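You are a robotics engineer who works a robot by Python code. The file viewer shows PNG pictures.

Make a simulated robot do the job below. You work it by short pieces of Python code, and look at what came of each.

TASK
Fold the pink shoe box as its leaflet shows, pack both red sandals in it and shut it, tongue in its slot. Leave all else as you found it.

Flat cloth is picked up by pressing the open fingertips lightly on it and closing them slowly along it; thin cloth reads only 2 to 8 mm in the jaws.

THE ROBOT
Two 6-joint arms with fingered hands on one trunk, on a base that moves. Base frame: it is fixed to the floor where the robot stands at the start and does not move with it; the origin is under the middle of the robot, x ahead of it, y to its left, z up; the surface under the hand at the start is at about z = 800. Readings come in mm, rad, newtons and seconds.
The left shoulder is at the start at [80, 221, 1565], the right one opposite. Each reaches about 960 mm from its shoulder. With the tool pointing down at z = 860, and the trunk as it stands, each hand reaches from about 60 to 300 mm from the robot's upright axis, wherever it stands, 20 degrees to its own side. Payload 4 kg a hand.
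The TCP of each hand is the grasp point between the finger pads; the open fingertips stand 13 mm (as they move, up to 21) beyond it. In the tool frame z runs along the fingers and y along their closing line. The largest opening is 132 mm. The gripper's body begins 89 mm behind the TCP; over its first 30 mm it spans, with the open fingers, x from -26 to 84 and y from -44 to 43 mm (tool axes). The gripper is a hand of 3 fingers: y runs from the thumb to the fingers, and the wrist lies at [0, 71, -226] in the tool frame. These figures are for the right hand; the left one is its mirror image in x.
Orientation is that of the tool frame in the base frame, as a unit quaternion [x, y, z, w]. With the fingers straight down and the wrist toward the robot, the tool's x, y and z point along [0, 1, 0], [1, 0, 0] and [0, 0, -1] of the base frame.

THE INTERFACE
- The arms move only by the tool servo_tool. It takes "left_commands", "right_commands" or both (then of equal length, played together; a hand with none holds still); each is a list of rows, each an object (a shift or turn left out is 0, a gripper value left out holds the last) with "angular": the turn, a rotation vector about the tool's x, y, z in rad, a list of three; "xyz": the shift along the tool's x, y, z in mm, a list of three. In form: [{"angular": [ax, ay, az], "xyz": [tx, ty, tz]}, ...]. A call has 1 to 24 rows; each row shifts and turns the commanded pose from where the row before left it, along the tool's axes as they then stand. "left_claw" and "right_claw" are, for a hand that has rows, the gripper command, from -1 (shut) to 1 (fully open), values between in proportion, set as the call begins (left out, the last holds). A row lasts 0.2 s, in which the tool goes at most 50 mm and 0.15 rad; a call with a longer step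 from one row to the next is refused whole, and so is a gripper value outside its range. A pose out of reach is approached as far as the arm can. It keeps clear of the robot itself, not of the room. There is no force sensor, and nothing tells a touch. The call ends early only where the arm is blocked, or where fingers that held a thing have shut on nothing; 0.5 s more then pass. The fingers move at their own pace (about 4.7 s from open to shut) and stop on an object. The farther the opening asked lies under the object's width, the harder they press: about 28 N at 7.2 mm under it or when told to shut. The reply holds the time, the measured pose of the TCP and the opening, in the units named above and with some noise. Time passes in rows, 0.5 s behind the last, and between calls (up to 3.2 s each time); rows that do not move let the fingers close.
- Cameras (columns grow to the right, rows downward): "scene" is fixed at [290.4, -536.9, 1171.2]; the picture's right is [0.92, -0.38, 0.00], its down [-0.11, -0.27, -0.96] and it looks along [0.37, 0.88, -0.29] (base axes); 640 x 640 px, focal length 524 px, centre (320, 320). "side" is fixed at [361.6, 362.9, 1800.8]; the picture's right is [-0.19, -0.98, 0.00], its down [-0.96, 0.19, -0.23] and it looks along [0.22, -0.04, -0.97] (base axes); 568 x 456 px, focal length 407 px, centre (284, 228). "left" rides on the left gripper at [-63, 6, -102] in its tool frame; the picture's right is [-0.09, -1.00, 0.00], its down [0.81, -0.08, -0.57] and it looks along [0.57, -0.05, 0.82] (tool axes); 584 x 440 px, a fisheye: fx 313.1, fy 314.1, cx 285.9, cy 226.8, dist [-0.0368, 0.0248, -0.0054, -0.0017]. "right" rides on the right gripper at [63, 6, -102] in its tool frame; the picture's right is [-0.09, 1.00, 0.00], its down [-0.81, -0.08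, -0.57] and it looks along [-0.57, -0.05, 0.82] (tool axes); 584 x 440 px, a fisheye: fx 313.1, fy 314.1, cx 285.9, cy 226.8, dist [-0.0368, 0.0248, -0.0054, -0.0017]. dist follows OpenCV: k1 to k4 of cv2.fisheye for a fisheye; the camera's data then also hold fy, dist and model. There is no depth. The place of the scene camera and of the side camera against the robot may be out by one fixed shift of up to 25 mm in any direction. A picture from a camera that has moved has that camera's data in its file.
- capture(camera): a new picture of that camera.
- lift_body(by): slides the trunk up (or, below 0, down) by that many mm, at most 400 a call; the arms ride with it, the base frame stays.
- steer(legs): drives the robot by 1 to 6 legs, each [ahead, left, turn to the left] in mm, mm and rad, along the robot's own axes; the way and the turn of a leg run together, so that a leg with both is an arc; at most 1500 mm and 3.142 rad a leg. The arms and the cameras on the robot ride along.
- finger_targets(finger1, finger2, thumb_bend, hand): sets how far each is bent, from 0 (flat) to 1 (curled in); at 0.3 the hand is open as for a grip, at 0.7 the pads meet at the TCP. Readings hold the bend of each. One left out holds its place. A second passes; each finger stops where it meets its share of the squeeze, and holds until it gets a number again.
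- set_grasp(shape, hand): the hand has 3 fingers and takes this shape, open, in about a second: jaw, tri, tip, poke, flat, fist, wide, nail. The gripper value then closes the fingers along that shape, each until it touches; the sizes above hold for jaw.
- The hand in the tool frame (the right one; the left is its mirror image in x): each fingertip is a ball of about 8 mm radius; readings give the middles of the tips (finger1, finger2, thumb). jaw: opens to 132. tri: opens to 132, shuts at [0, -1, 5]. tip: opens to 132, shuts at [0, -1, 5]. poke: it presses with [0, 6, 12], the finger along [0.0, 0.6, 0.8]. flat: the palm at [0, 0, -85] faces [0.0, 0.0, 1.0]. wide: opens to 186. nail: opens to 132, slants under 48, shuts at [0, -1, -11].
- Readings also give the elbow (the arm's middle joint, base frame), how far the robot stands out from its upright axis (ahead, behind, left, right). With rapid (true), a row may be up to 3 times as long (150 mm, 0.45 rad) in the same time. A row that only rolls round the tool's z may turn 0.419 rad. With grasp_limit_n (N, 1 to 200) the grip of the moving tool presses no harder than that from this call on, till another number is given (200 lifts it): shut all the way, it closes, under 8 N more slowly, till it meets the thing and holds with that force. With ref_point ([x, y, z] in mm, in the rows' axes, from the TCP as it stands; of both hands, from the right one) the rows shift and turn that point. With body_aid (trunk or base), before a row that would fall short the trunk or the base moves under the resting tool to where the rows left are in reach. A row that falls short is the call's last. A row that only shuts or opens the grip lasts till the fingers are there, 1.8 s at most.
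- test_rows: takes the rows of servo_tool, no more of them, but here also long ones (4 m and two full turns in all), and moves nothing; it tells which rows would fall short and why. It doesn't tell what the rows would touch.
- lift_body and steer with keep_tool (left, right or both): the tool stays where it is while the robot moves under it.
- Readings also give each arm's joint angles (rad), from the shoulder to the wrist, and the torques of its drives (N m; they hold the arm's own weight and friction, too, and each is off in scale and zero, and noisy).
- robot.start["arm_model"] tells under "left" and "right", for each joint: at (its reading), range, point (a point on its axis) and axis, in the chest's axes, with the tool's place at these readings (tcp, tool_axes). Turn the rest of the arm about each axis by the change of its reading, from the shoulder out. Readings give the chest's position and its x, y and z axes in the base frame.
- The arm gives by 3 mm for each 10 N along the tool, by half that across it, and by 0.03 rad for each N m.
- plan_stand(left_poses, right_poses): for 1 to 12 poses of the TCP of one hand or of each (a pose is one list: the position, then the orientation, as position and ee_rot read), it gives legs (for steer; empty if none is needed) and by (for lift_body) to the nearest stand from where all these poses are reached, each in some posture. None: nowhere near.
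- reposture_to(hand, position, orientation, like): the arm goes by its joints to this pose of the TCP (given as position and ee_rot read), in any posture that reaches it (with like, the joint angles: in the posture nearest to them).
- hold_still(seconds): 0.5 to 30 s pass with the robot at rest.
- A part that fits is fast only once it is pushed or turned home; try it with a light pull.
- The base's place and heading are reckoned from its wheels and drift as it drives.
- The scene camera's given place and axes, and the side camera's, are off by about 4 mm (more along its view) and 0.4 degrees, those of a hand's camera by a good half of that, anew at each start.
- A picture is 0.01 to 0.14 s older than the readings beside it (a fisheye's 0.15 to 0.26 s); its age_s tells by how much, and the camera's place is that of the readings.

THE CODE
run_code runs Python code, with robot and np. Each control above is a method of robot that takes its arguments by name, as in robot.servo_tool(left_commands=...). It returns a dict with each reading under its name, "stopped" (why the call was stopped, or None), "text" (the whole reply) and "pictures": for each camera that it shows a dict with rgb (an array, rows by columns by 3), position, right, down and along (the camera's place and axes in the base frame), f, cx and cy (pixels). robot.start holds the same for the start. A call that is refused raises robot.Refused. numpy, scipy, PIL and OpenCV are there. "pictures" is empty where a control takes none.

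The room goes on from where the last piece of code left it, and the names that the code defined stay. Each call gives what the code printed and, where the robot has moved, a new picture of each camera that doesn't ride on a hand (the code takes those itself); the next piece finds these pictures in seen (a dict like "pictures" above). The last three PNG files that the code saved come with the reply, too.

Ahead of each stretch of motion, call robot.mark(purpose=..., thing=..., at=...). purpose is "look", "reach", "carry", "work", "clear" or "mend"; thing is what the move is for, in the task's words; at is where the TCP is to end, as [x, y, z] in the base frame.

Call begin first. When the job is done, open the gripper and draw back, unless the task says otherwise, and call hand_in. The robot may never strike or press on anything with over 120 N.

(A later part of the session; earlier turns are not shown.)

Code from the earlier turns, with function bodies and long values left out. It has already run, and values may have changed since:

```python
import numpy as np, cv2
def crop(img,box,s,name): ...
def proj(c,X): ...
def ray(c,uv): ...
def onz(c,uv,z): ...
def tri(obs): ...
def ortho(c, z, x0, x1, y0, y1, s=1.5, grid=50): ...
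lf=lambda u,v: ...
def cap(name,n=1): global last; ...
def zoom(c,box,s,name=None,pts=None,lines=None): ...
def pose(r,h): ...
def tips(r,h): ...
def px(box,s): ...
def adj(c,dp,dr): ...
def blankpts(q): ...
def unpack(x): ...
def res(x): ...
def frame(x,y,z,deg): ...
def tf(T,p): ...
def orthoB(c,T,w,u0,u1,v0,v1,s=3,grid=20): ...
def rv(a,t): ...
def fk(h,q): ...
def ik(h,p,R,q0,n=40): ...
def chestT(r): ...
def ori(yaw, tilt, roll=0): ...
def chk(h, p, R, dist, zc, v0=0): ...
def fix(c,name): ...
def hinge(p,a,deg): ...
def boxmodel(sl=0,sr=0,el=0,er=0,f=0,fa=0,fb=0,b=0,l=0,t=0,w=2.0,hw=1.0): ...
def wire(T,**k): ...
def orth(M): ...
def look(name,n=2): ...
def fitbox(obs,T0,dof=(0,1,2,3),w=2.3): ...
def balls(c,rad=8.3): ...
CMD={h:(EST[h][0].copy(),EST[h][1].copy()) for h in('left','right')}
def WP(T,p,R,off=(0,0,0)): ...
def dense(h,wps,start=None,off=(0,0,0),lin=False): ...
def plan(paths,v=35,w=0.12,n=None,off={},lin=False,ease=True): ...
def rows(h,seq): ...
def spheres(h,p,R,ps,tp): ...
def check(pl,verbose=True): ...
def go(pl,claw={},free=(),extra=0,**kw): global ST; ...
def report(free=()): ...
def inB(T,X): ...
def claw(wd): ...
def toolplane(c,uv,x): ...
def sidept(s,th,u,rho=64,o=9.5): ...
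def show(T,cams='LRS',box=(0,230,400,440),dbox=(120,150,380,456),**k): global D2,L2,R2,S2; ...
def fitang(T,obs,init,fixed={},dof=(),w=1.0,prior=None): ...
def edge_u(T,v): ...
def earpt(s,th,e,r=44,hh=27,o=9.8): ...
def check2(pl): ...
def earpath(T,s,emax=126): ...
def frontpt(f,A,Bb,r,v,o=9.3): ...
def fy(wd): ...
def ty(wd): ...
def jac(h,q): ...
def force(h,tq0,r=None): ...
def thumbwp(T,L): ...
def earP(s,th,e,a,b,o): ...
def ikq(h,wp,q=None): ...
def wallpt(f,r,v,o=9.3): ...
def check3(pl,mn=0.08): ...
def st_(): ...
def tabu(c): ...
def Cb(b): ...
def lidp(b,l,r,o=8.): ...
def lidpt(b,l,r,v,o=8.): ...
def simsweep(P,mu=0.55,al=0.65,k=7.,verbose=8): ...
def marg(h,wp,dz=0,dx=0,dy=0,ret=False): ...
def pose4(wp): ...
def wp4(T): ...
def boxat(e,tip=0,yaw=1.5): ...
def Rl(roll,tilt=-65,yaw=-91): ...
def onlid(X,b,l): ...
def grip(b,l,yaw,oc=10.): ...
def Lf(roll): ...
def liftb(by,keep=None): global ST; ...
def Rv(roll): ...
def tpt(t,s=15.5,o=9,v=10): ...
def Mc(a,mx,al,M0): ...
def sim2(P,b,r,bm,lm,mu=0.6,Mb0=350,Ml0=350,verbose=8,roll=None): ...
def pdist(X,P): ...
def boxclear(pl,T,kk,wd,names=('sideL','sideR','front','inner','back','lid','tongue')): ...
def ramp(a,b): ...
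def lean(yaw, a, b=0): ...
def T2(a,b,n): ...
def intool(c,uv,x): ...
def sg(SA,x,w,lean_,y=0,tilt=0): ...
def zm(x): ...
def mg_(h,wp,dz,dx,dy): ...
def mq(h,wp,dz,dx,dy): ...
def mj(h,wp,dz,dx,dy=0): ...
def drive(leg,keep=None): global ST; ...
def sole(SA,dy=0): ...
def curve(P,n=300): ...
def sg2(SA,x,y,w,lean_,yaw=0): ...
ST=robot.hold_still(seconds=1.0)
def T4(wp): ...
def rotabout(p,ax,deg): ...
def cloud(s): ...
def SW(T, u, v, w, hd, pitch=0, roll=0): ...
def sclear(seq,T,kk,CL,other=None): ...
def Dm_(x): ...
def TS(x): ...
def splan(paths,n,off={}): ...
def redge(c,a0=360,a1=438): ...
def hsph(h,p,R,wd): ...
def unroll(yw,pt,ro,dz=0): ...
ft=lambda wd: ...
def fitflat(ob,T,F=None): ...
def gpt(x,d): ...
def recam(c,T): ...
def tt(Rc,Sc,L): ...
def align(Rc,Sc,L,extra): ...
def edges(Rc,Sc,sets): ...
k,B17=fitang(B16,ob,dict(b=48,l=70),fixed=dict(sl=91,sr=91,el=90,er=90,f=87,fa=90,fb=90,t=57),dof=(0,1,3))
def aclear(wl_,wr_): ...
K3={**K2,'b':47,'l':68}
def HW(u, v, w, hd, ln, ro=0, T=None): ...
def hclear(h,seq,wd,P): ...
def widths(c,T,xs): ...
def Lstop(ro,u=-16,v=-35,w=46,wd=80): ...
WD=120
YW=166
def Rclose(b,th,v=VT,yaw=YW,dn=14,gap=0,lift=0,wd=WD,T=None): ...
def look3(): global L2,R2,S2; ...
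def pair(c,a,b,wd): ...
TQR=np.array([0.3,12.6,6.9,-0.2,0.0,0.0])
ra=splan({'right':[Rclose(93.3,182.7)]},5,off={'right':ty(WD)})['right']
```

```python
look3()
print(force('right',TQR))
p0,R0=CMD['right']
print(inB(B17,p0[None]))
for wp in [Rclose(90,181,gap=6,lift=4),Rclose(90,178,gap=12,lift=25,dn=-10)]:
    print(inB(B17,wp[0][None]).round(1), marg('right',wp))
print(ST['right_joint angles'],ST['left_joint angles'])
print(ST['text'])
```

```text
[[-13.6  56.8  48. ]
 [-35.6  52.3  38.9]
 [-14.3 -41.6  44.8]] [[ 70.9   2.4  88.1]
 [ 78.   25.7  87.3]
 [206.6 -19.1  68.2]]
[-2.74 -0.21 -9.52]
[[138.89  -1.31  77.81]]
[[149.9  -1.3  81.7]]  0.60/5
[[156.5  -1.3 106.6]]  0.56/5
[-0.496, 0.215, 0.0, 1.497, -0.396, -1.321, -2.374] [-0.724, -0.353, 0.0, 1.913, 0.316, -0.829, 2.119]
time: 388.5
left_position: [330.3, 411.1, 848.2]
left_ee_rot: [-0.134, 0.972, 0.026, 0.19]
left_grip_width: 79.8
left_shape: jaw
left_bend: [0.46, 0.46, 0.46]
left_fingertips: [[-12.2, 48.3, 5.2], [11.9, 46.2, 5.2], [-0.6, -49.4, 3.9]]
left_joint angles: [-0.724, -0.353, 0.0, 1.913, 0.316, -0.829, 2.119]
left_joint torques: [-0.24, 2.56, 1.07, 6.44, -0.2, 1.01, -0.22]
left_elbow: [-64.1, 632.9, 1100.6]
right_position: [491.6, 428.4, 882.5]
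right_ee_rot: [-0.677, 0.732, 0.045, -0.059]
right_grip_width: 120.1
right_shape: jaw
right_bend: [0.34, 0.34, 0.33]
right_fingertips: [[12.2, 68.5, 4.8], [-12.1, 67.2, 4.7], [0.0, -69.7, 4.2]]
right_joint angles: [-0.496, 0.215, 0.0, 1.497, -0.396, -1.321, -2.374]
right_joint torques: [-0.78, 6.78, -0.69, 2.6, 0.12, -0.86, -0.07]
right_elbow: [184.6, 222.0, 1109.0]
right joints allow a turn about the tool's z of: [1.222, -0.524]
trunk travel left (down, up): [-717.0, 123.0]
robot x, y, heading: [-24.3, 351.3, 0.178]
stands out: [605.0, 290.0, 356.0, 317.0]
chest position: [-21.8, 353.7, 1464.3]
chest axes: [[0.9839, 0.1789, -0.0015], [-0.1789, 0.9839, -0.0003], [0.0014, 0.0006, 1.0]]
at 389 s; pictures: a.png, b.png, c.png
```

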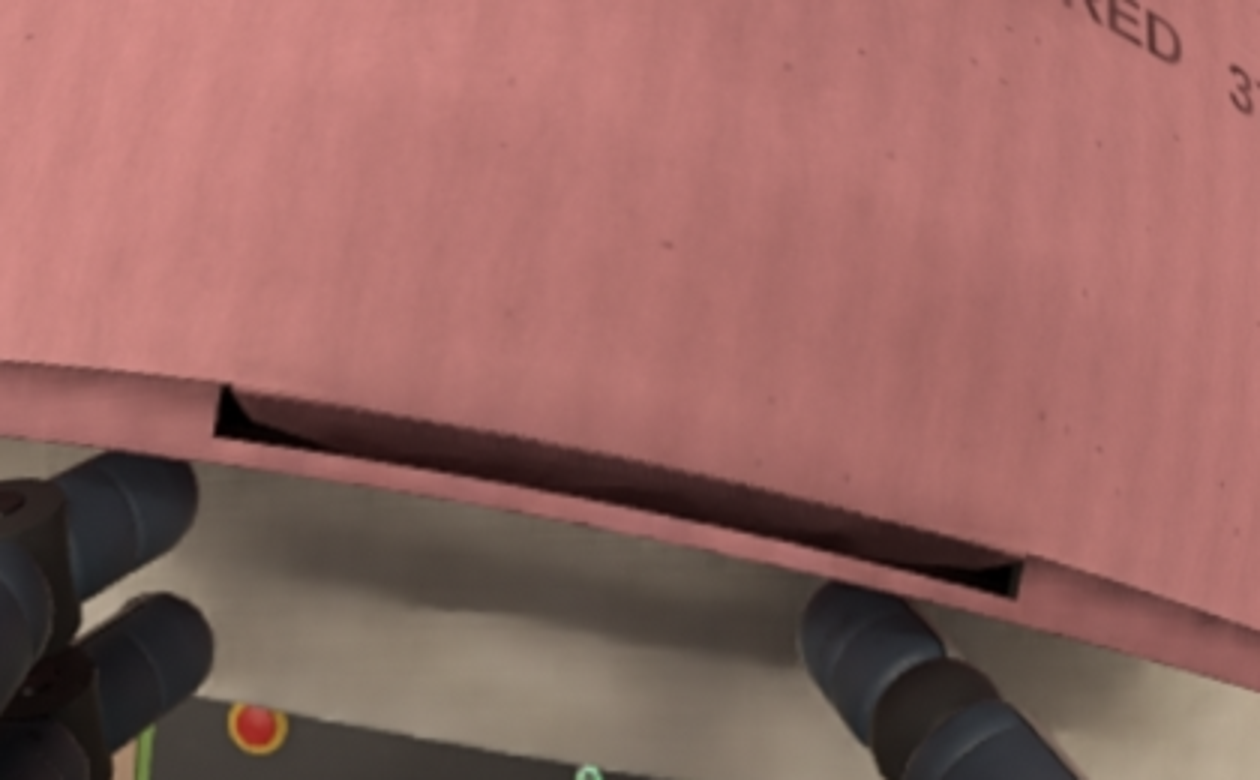

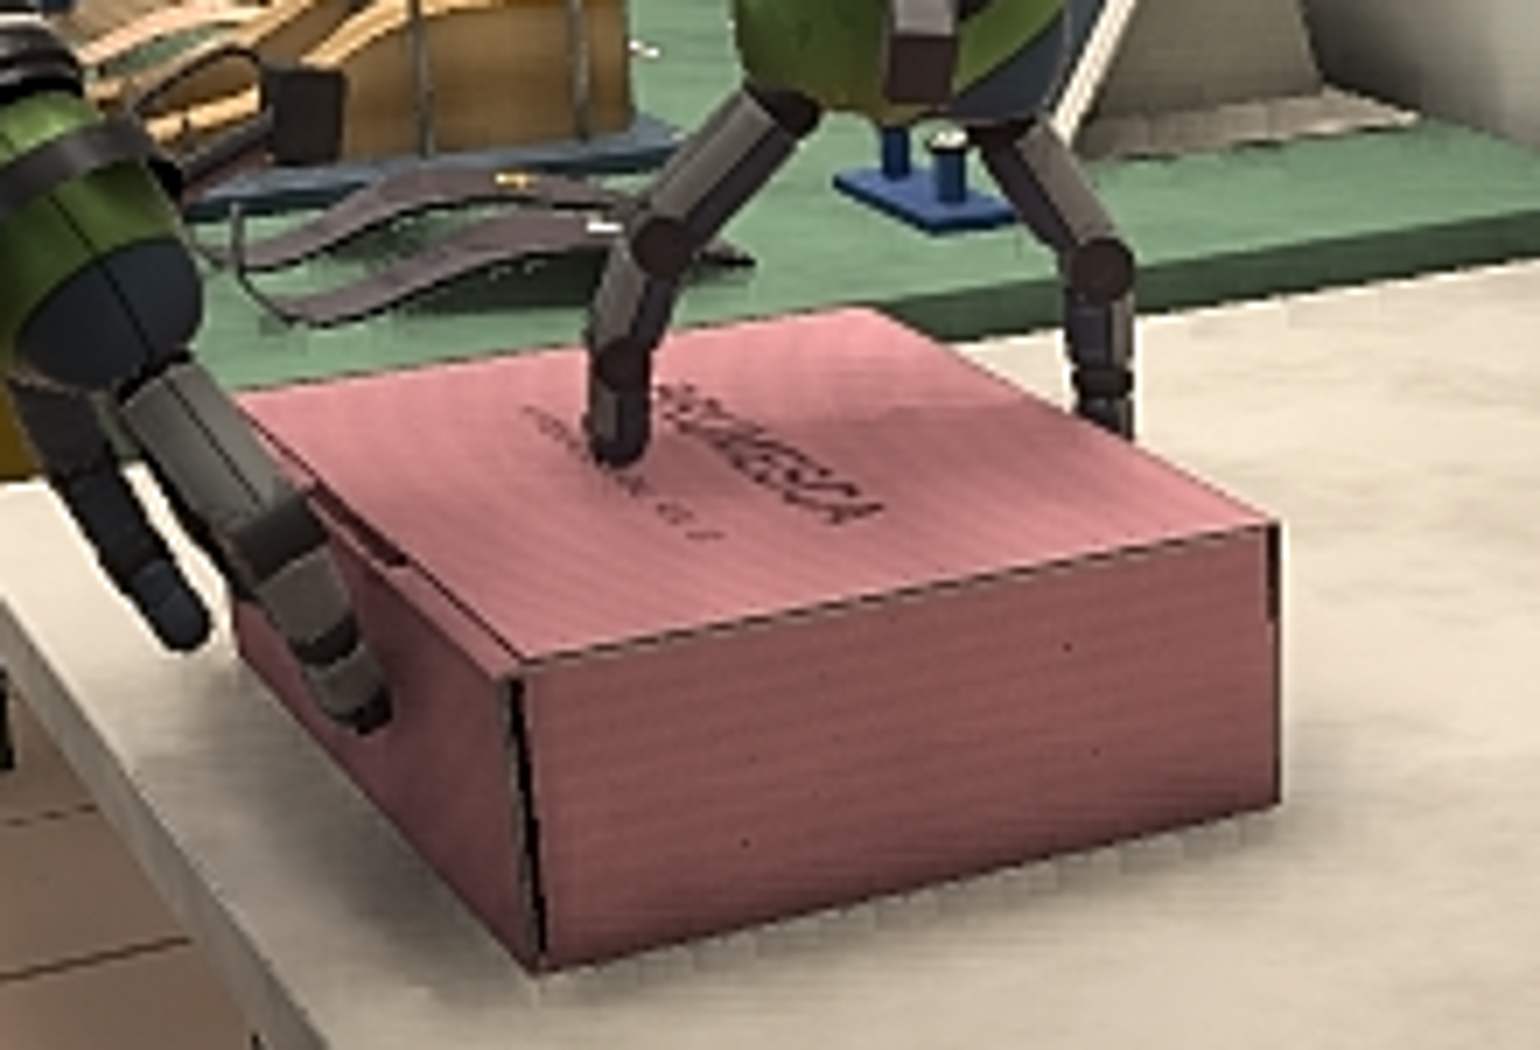

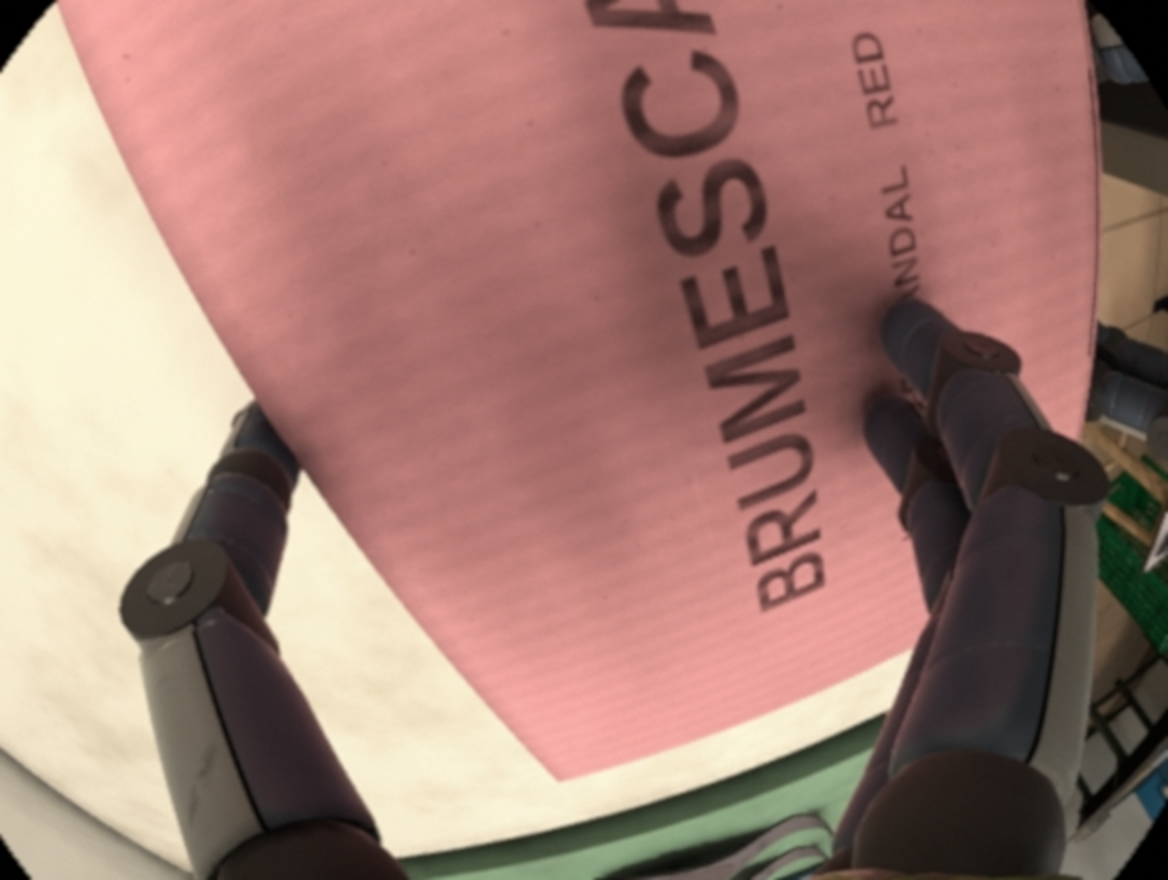

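```python
p0,R0=CMD['right']; Bm=B17[:3,:3]
wps=[(p0+Bm@np.array(d,float),R0) for d in[(4,0,5),(9,0,14),(14,0,36)]]
pl=splan({'right':wps},9)
print(check3(pl))
boxclear(pl,B17,{**K3,'b':90,'l':90,'t':85},{'right':120})
robot.mark(purpose='clear',thing='lid of the pink shoe box',at=[float(x) for x in wps[-1][0]])
go(pl)
look3()
```

```text
right n 9 margin [1.36 1.37 1.04 2.45 0.63 0.59] err 0.000 dq 0.02 end [-0.49  0.25  1.53 -0.4  -1.38 -2.41]
arm-arm clearance 34 at row 0 (np.int64(2), np.int64(19))
every row is in reach
34.0
right -5ld16 -2ld16 1ld16 6bk21 10bk21 15bk21 19bk21 21bk21 21bk21
left p [330.6 411.1 848.4] dev [-0.7  0.6  0.7] [ 1. -6. -0.] w 79.8 tq [-0.6   2.65  6.42 -0.17  0.81 -0.11]
right p [504.1 430.5 914.1] dev [ 0.3 -1.   0.3] [ 1.  2. -0.] w 120.0 tq [ 0.8  12.25  7.6  -0.35  0.05 -0.07]
t 390.6 chest z 1464.2
[[-13.1  56.7  48.2]
 [-35.1  52.3  39.1]
 [-14.2 -41.6  45. ]] [[ 83.6   2.4 118.8]
 [ 90.1  25.7 117.6]
 [218.5 -19.7 100.8]]
at 391 s; pictures: scene, side, a.png, b.png, c.png
```

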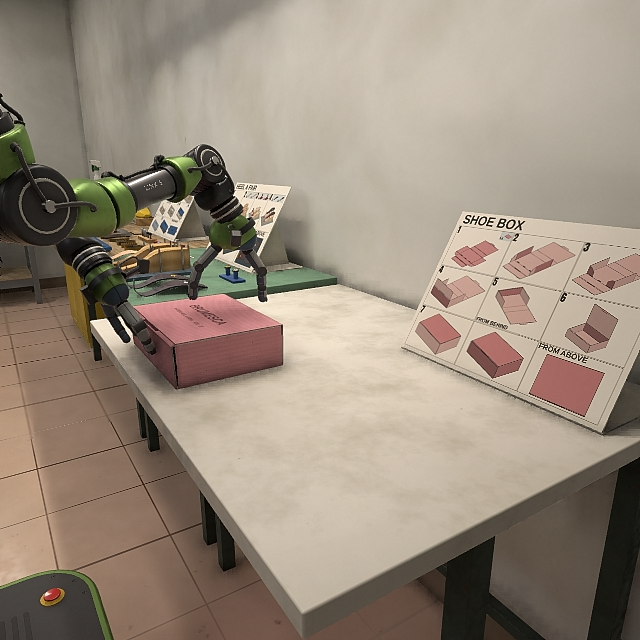

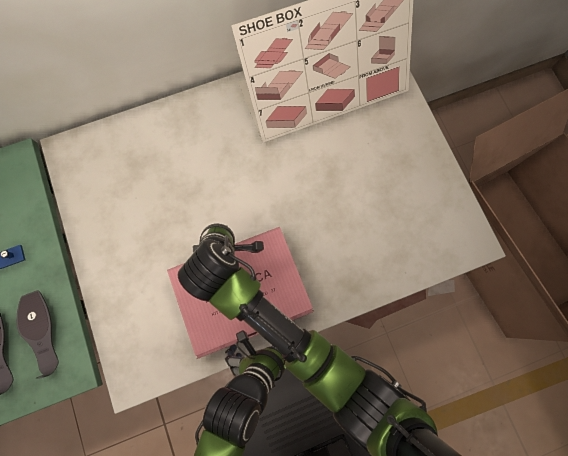

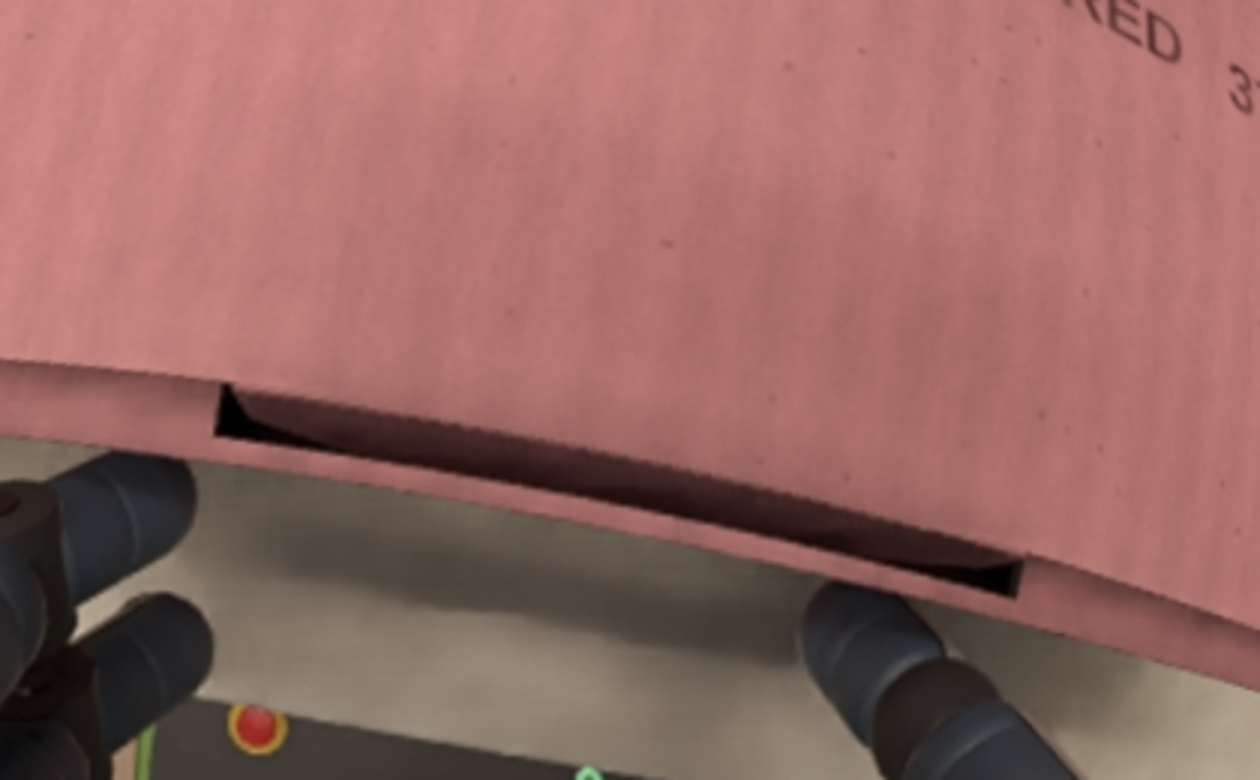

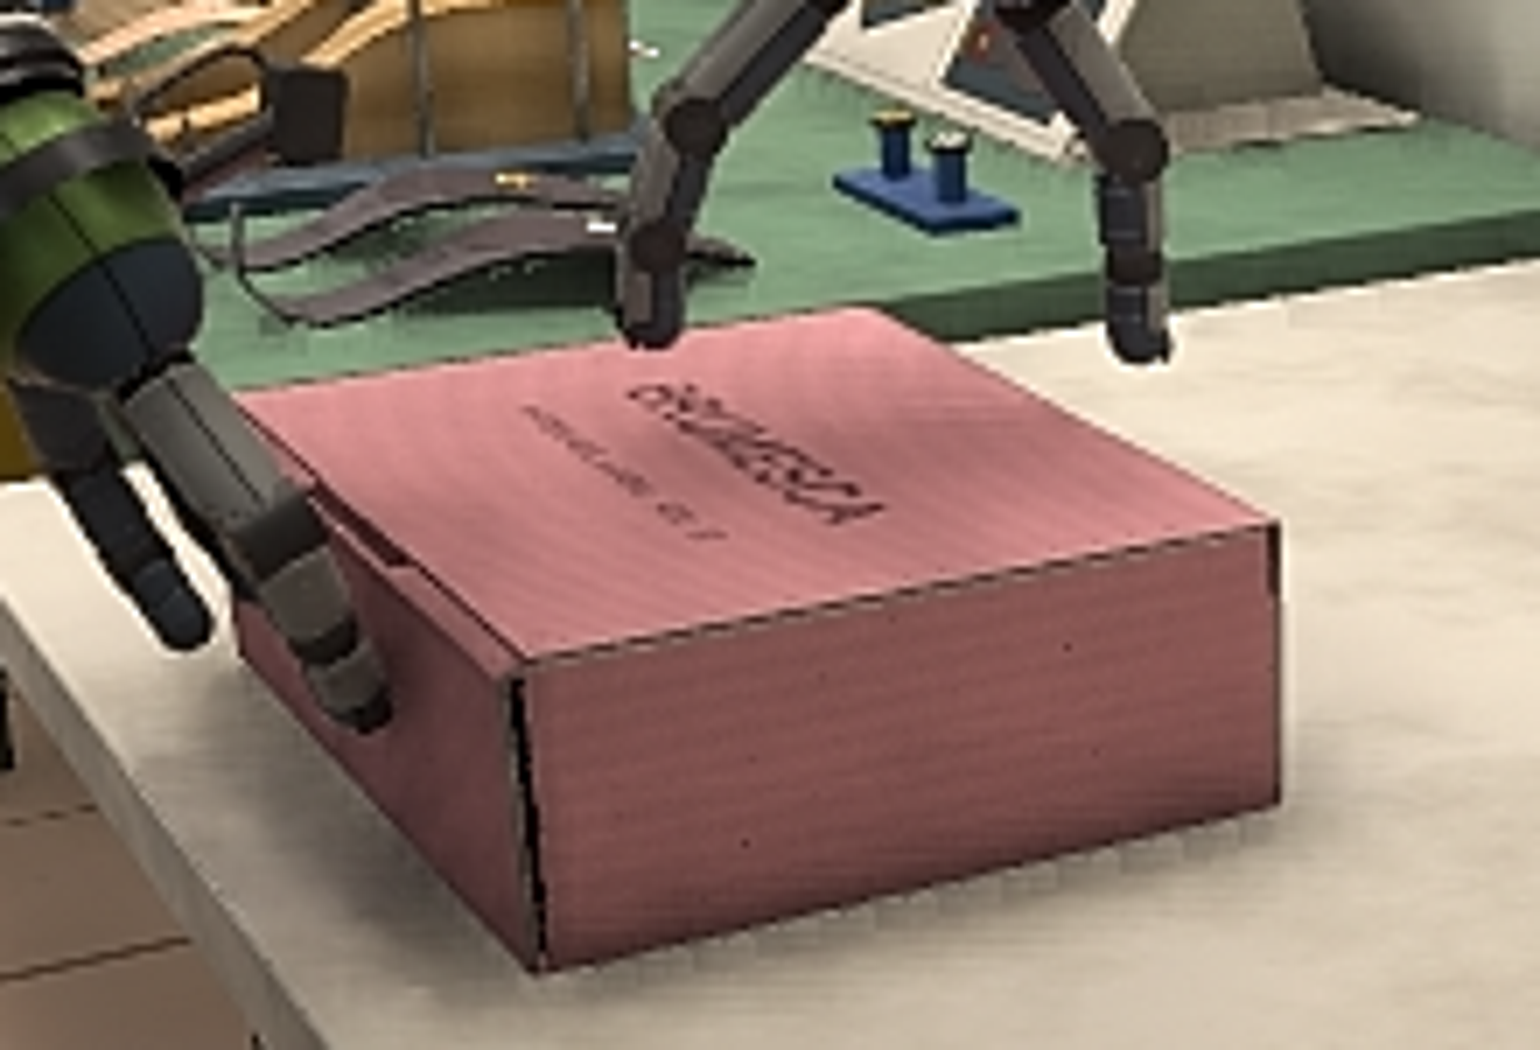

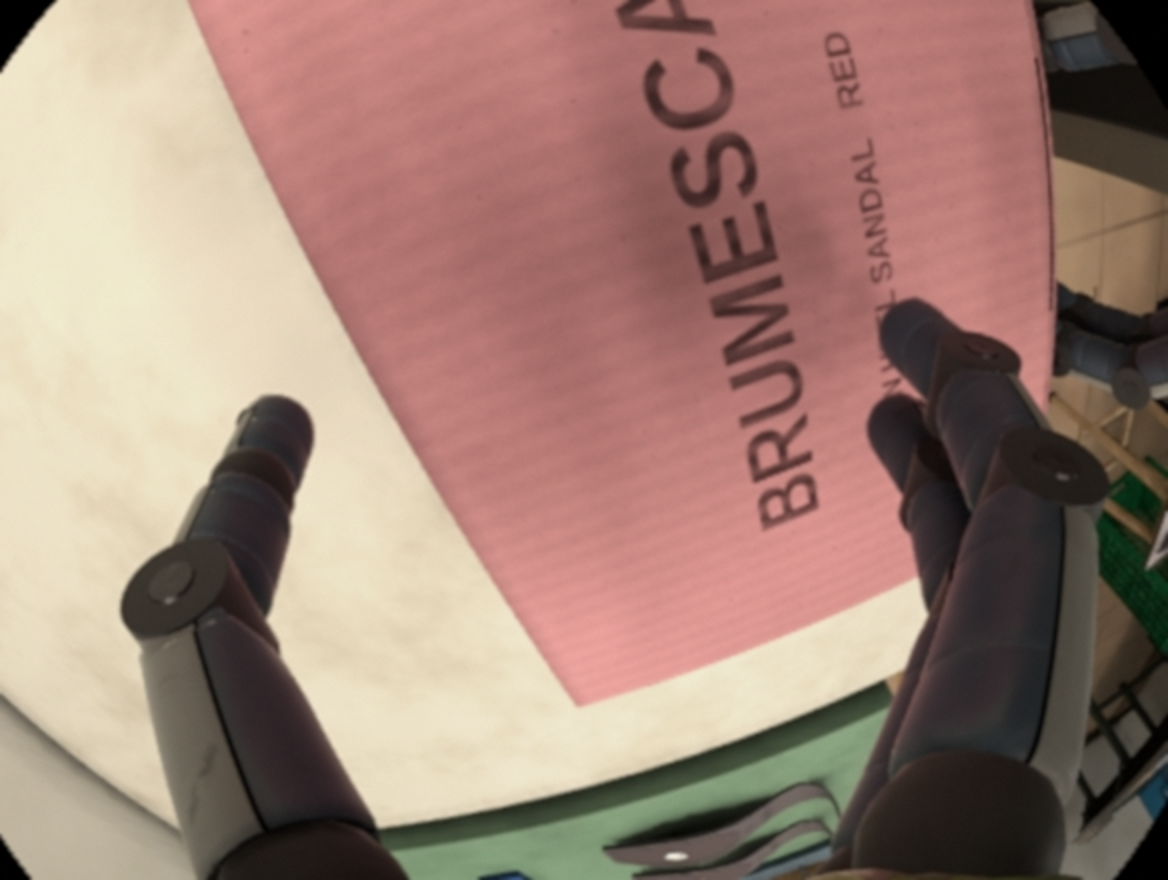

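```python
print(YW)
p0,R0=CMD['right']
wr=[(p0+Bm@np.array([-2,-45,45.]),R0), WP(B17,(110,-270,215),lean(150,-5,0))]
wl=[Lstop(-20,-30,-36,48),Lstop(-16,-35,-18,58),Lstop(-13,-33,45,92),Lstop(-8,-5,130,150),Lstop(-5,10,165,190)]
for w_ in wr: print(marg('right',w_))
for w_ in wl: print(marg('left',w_), w_[0].round(0))
pl=splan({'right':wr,'left':wl},18)
print(check3(pl))
boxclear(pl,B17,{**K3,'b':90,'l':90,'t':85},{'right':120,'left':80})
```

```text
166
 0.46/5
 0.22/5
 0.62/2 [315. 414. 852.]
 0.57/2 [307. 431. 862.]
 0.43/2 [299. 493. 896.]
 0.30/4 [312. 582. 954.]
 0.08/4 [322. 619. 994.]
left n 18 margin [1.15 0.71 0.31 2.1  0.08 0.89] err 0.000 dq 0.12 end [ 0.17 -0.19  2.25  0.76 -1.92  1.79]
right n 18 margin [1.38 1.21 0.49 2.46 0.41 0.22] err 0.000 dq 0.06 end [ 0.07  0.06  2.08 -0.3  -1.58 -2.78]
arm-arm clearance 47 at row 0 (np.int64(18), np.int64(21))
every row is in reach
-98
right 22bk21 24bk21 30bk21 39bk21 50bk21 62bk21 72bk21 83bk21 94bk21 110ld21 120ld16 127ld16 135ld16 142ld16 147ld16 151ld16 153ld16 154ld16
left 0ft16 3ft16 9ft16 16ft16 18ft16 19ft16 18ft16 21ft16 27ft21 36ft21 47ld21 60ld21 73ld21 86ld21 96ld21 102ld21 106ld21 107ld21
at 391 s; pictures: scene, side
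```

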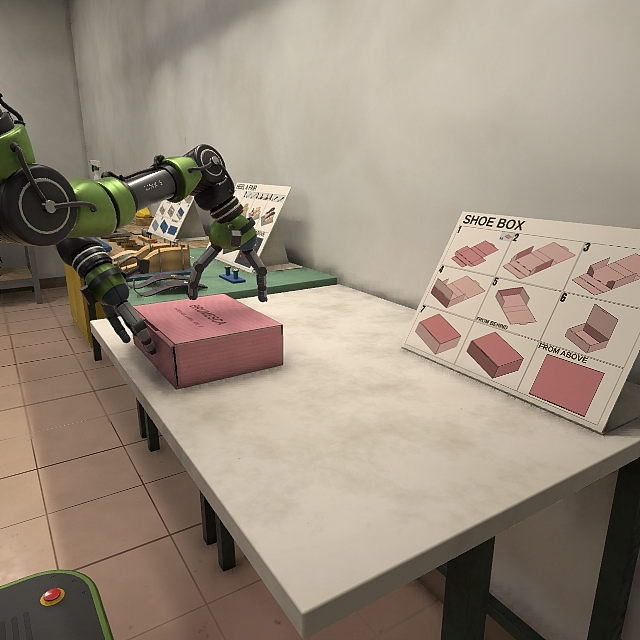

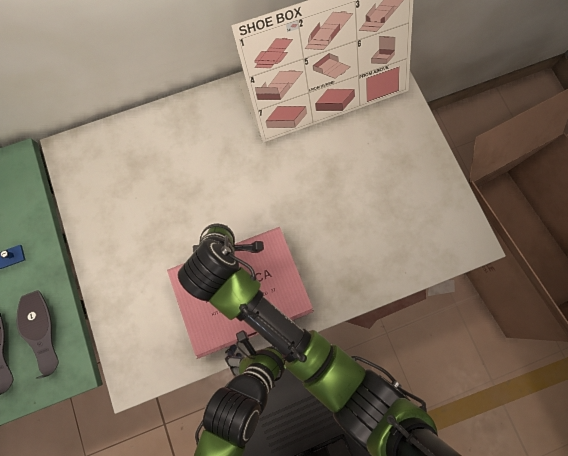

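```python
wr=[(p0+Bm@np.array([-2,-45,45.]),R0), WP(B17,(115,-260,210),lean(166,-5,0))]
wl=[Lstop(-20,-30,-36,48),Lstop(-16,-35,-18,58),Lstop(-14,-33,45,92),Lstop(-14,-10,110,145),Lstop(-15,5,135,185)]
pl=splan({'right':wr,'left':wl},17)
c=check3(pl); print(c)
boxclear(pl,B17,{**K3,'b':90,'l':90,'t':85},{'right':132,'left':[min(132,80+6*i) for i in range(1,18)]})
if c>20:
    robot.mark(purpose='clear',thing='pink shoe box',at=[float(x) for x in wl[-1][0]])
    go(pl,claw={'left':1,'right':1})
    show(None,'LSR',box=(80,230,340,420))
```

```text
left n 17 margin [1.15 0.7  0.23 2.17 0.32 0.89] err 0.000 dq 0.11 end [ 0.07 -0.33  2.34  0.7  -1.68  1.7 ]
right n 17 margin [ 1.38  1.2   0.49  2.46  0.46 -0.01] err 0.000 dq 0.07 end [ 0.1   0.05  2.08 -0.11 -1.52 -3.02]
arm-arm clearance 47 at row 0 (np.int64(18), np.int64(21))
every row is in reach
-98
right 25bk21 28bk21 33bk21 42bk21 54bk21 65bk21 75bk21 85bk21 95bk21 110bk21 122ld16 130ld16 139ld16 146ld16 150ld16 153ld16 153ld16
left 0ft16 3ft16 10ft21 16ft21 18ft21 18ft21 17ft21 19ft21 26ft21 37ld21 50ld21 64ld21 77ld21 87ld21 94ld21 97ld21 98ld21
at 391 s; pictures: scene, side
```

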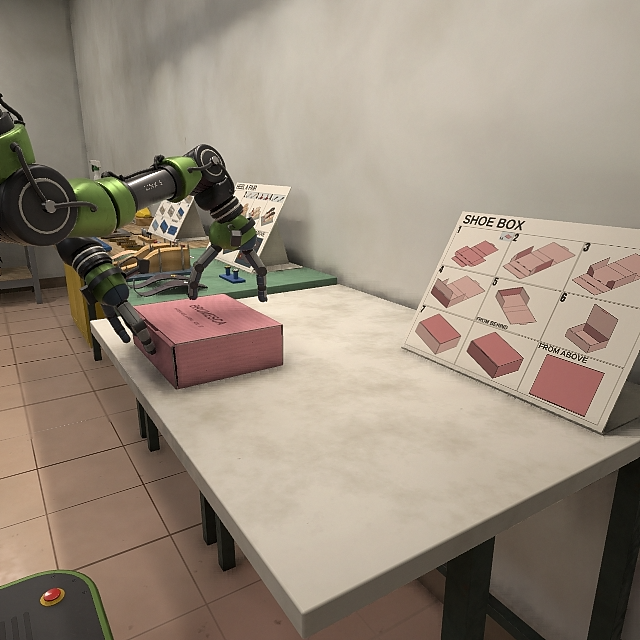

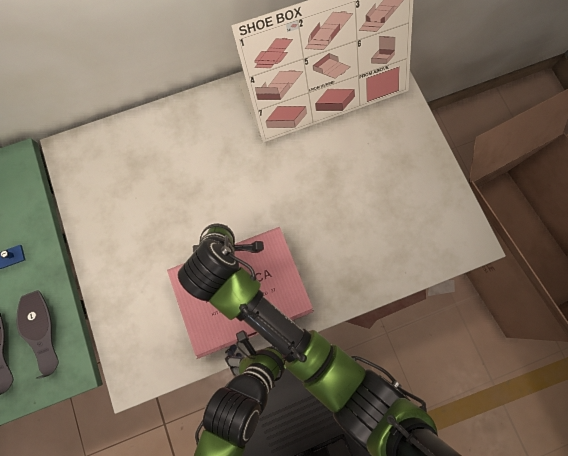

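```python
wr=[(p0+Bm@np.array([-2,-45,45.]),Bm@lean(161,-7,0)), WP(B17,(115,-260,210),lean(140,-5,0))]
pl=splan({'right':wr,'left':wl},17)
c=check3(pl); print(c)
boxclear(pl,B17,{**K3,'b':90,'l':90,'t':85},{'right':132,'left':[min(132,80+6*i) for i in range(1,18)]})
if c>20:
    robot.mark(purpose='clear',thing='pink shoe box',at=[float(x) for x in wl[-1][0]])
    go(pl,claw={'left':1,'right':1})
    show(None,'LSR',box=(80,230,340,420))
```

```text
left n 17 margin [1.15 0.7  0.23 2.17 0.32 0.89] err 0.000 dq 0.11 end [ 0.07 -0.33  2.34  0.7  -1.68  1.7 ]
right n 17 margin [1.38 1.23 0.53 2.42 0.37 0.4 ] err 0.000 dq 0.06 end [ 0.02  0.08  2.04 -0.43 -1.63 -2.6 ]
arm-arm clearance 47 at row 0 (np.int64(18), np.int64(21))
every row is in reach
47.0
right 25bk21 28bk21 33bk21 42bk21 55bk21 65bk21 75bk21 85bk21 100bk21 113ld16 118ld16 122ld16 127ld16 132ld16 135ld16 137ld16 138ld16
left 0ft16 3ft16 10ft21 16ft21 18ft21 18ft21 17ft21 19ft21 26ft21 37ld21 50ld21 64ld21 77ld21 87ld21 94ld21 97ld21 98ld21
left p [319.6 590.1 988.9] dev [-1.5  1.8  0. ] [-0.  3.  0.] w 131.2 tq [-0.99  1.54  5.48  0.55  0.45 -0.05]
right p [ 508.   169.3 1010.7] dev [-1.3 -0.8  0.7] [ 2. -1. -4.] w 131.4 tq [ 1.04  9.56  6.18 -0.35  0.1  -0.02]
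t 394.4 chest z 1464.6
at 394 s; pictures: scene, side, a.png, b.png, c.png
```

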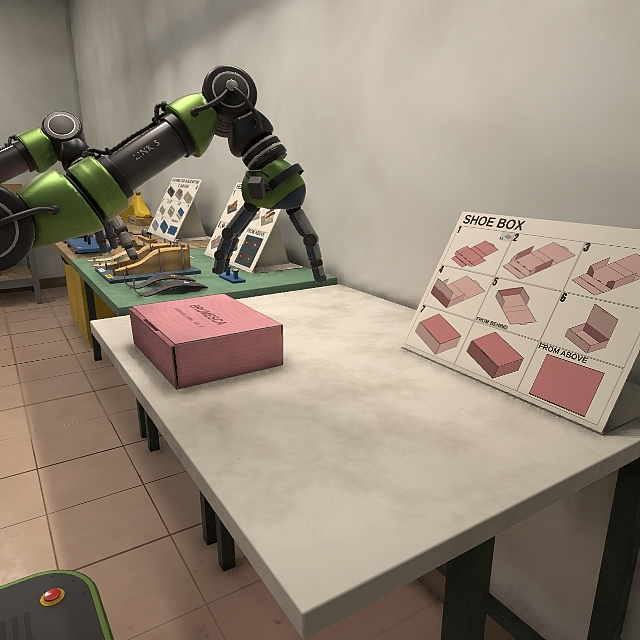

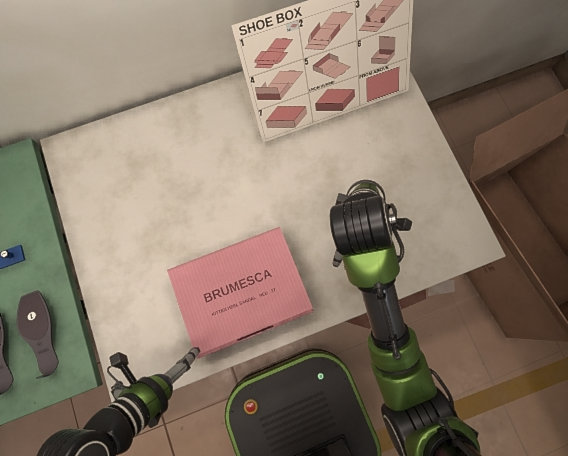

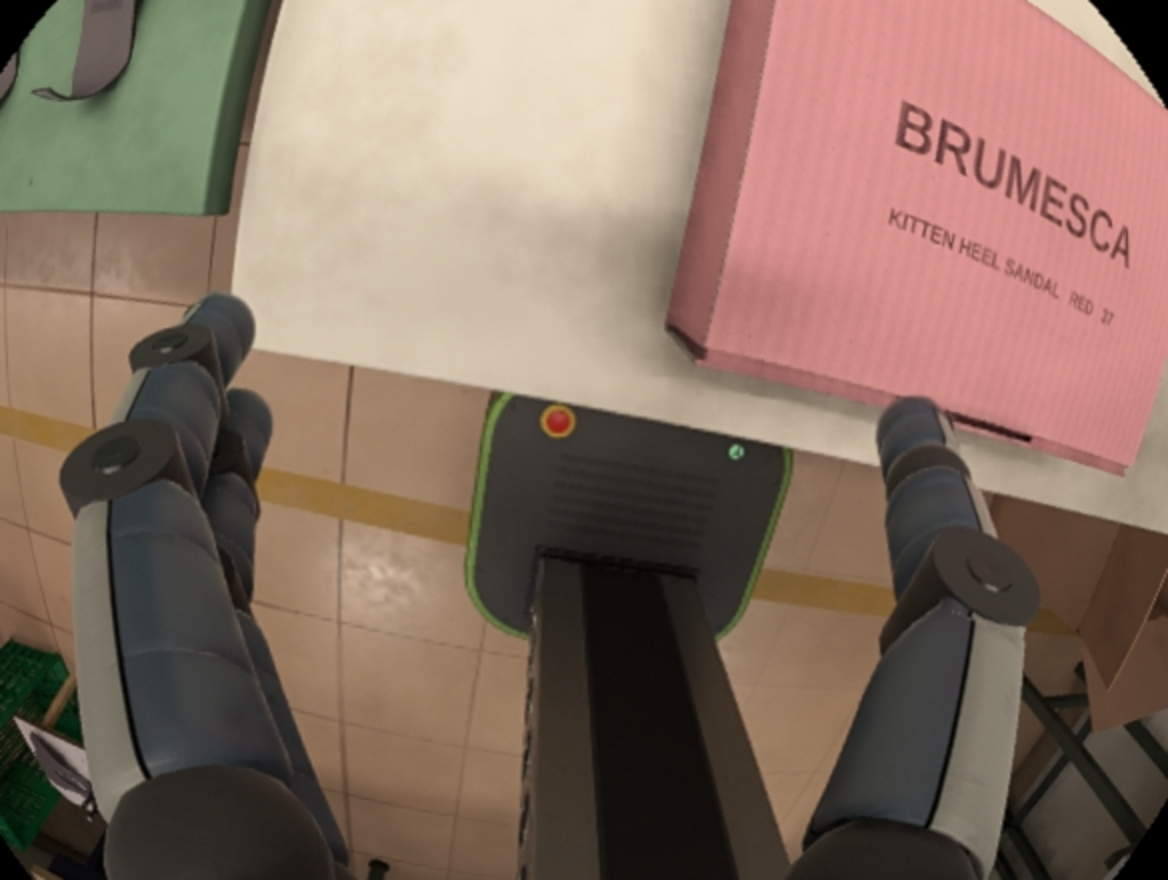

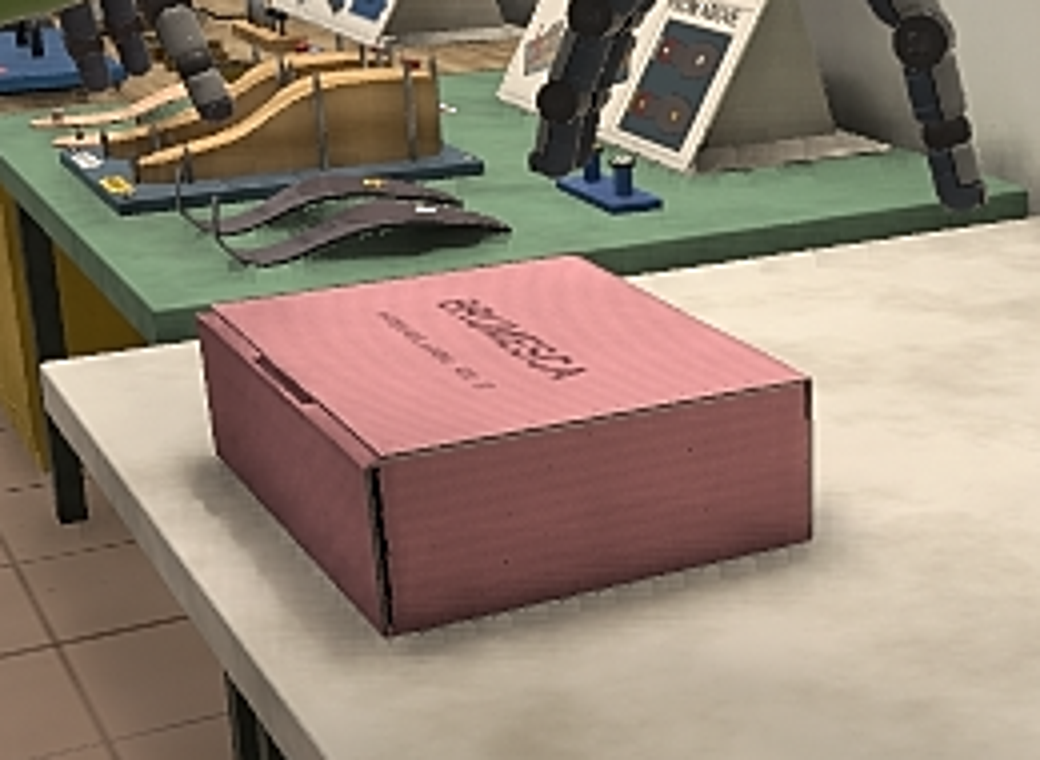

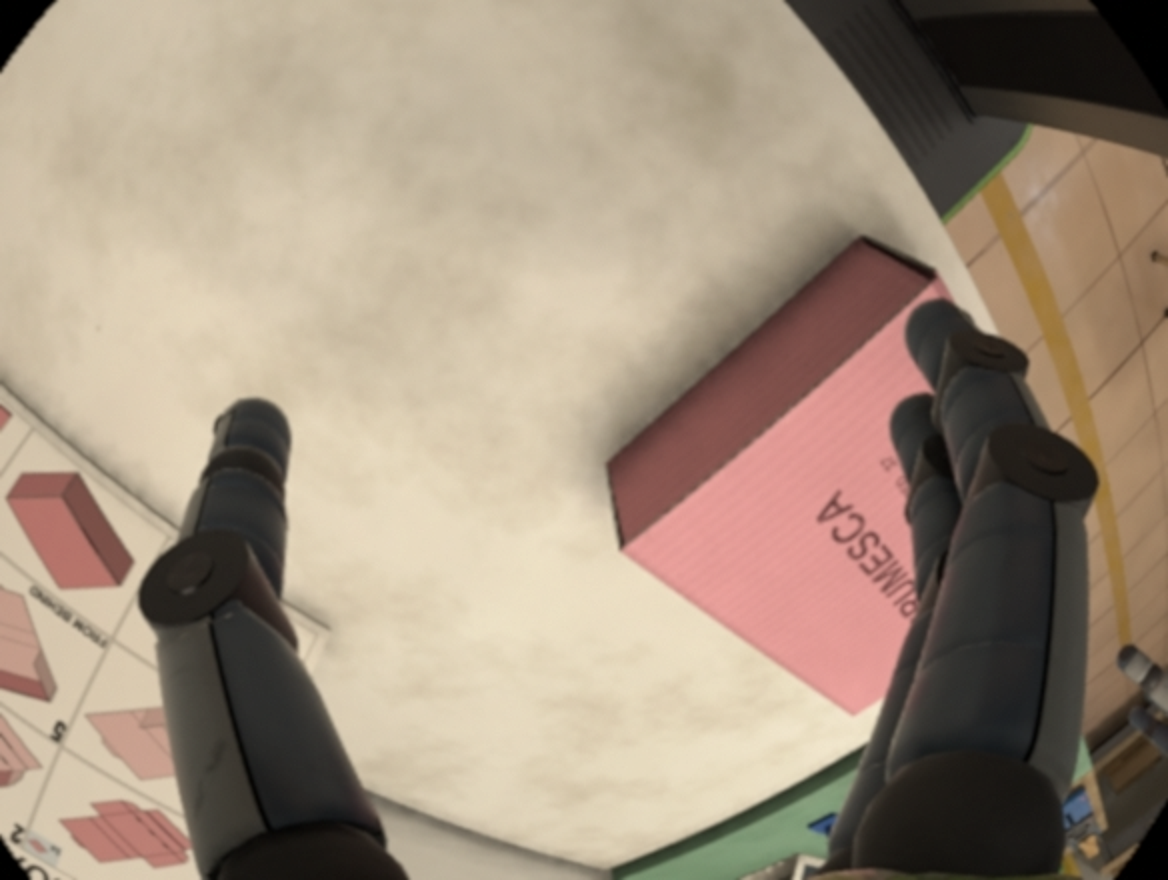

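```python
from PIL import Image
S3=look('scene',4); D3=look('side',4)
P0=robot.start['pictures']
Image.fromarray(np.hstack([np.asarray(P0['scene']['rgb']).astype(np.uint8),np.asarray(S3['rgb']).astype(np.uint8)])).save('a.png')
Image.fromarray(np.hstack([np.asarray(P0['side']['rgb']).astype(np.uint8),np.asarray(D3['rgb']).astype(np.uint8)])).save('b.png')
zoom(S3,(100,195,640,445),3,'c.png')
```

```text
at 394 s; pictures: a.png, b.png, c.png
```

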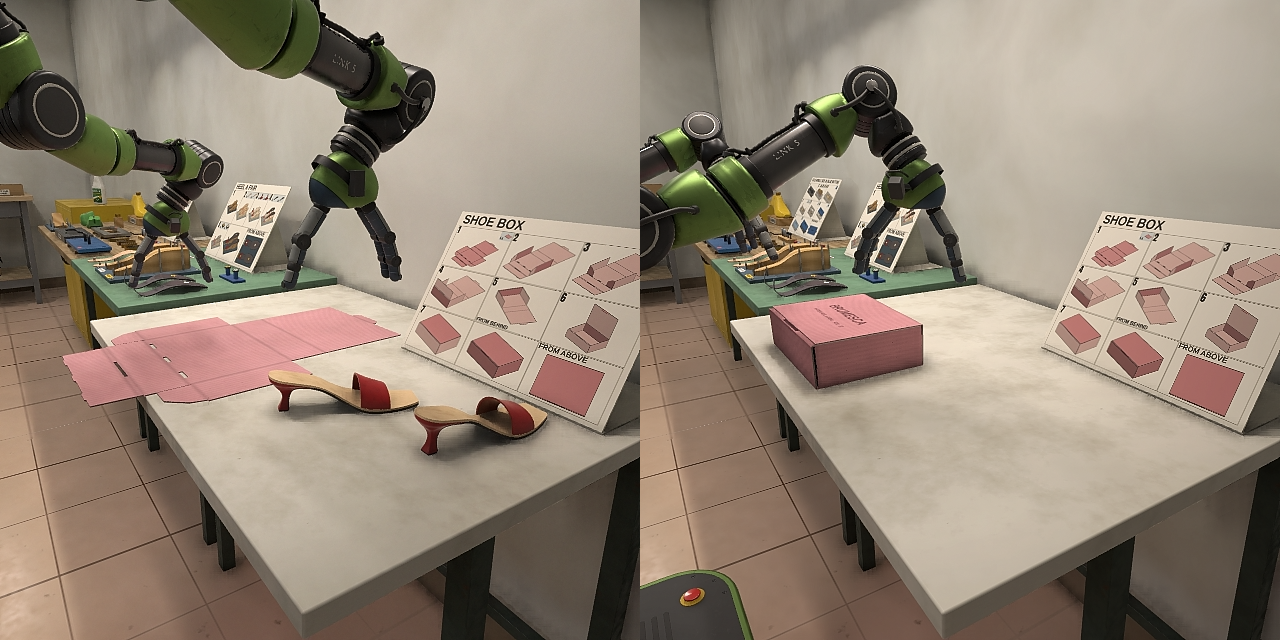

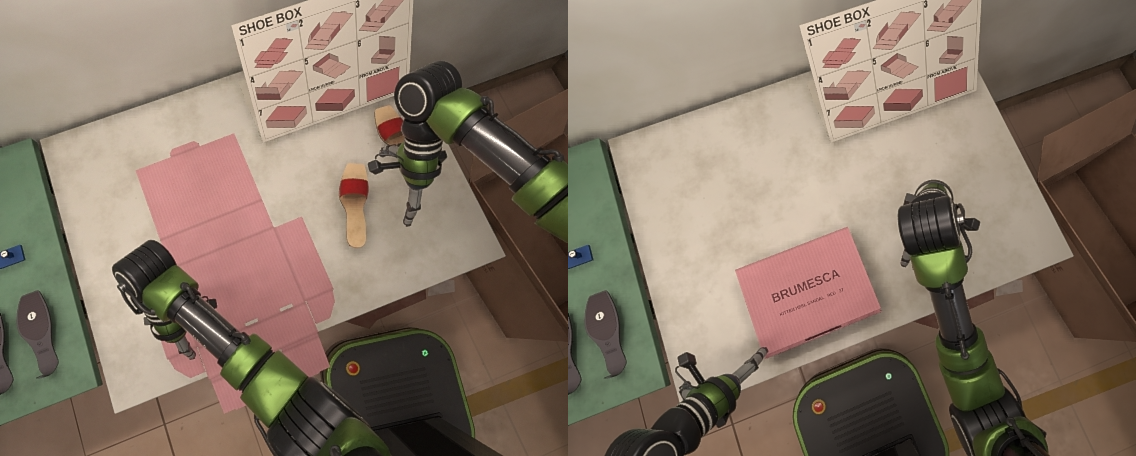

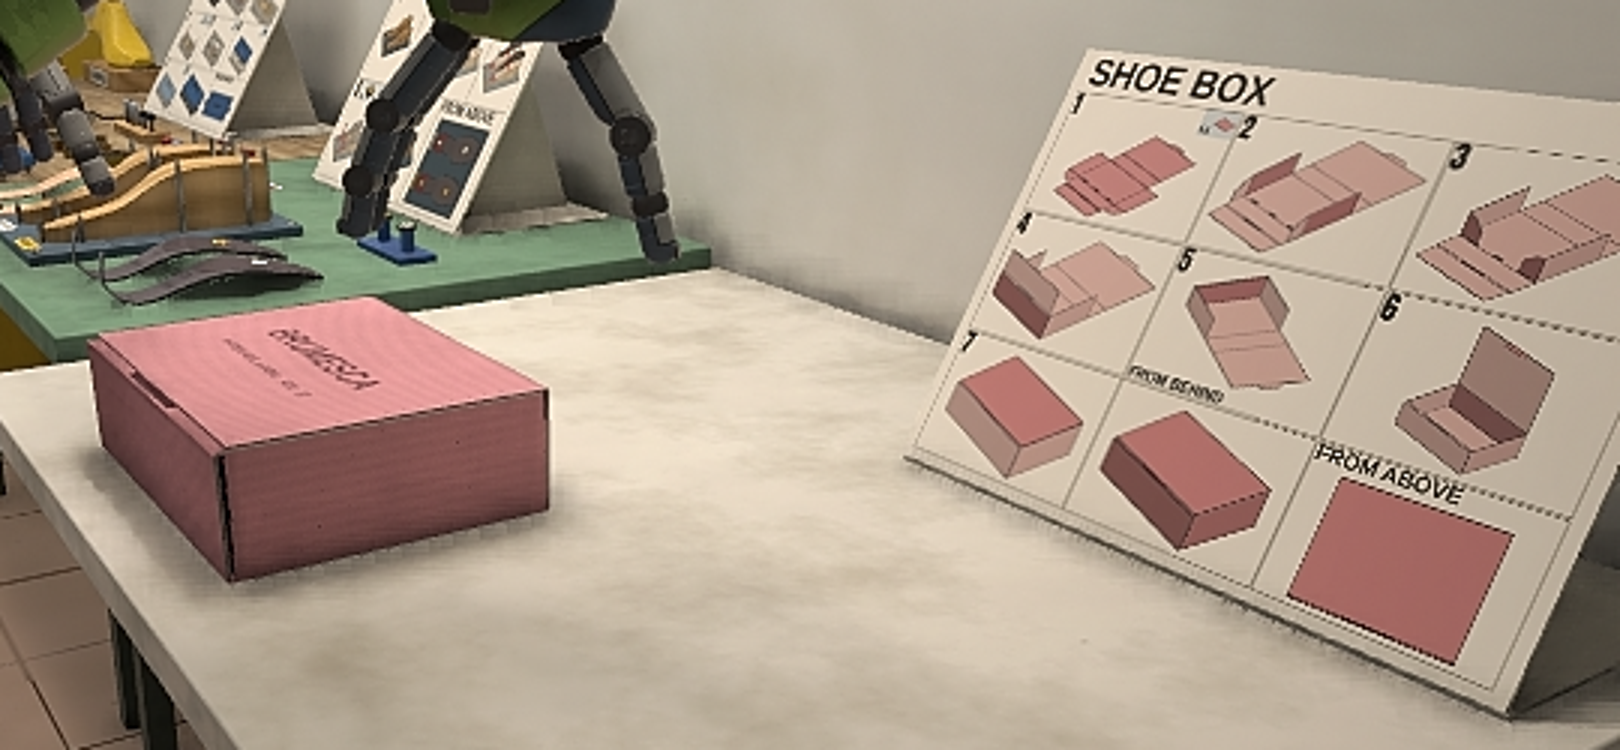

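```python
ST=robot.hold_still(seconds=4)
S4=look('scene',4)
a=np.asarray(S3['rgb']).astype(np.uint8)[275:400,115:300]; b=np.asarray(S4['rgb']).astype(np.uint8)[275:400,115:300]
Image.fromarray(np.hstack([a,b])).resize((370*4,125*4),Image.BICUBIC).save('a.png')
print(np.abs(a.astype(float)-b).mean(), np.abs(a.astype(float)-b).max())
```

```text
0.49308828828828827 6.0
at 398 s; pictures: scene, side, a.png
```

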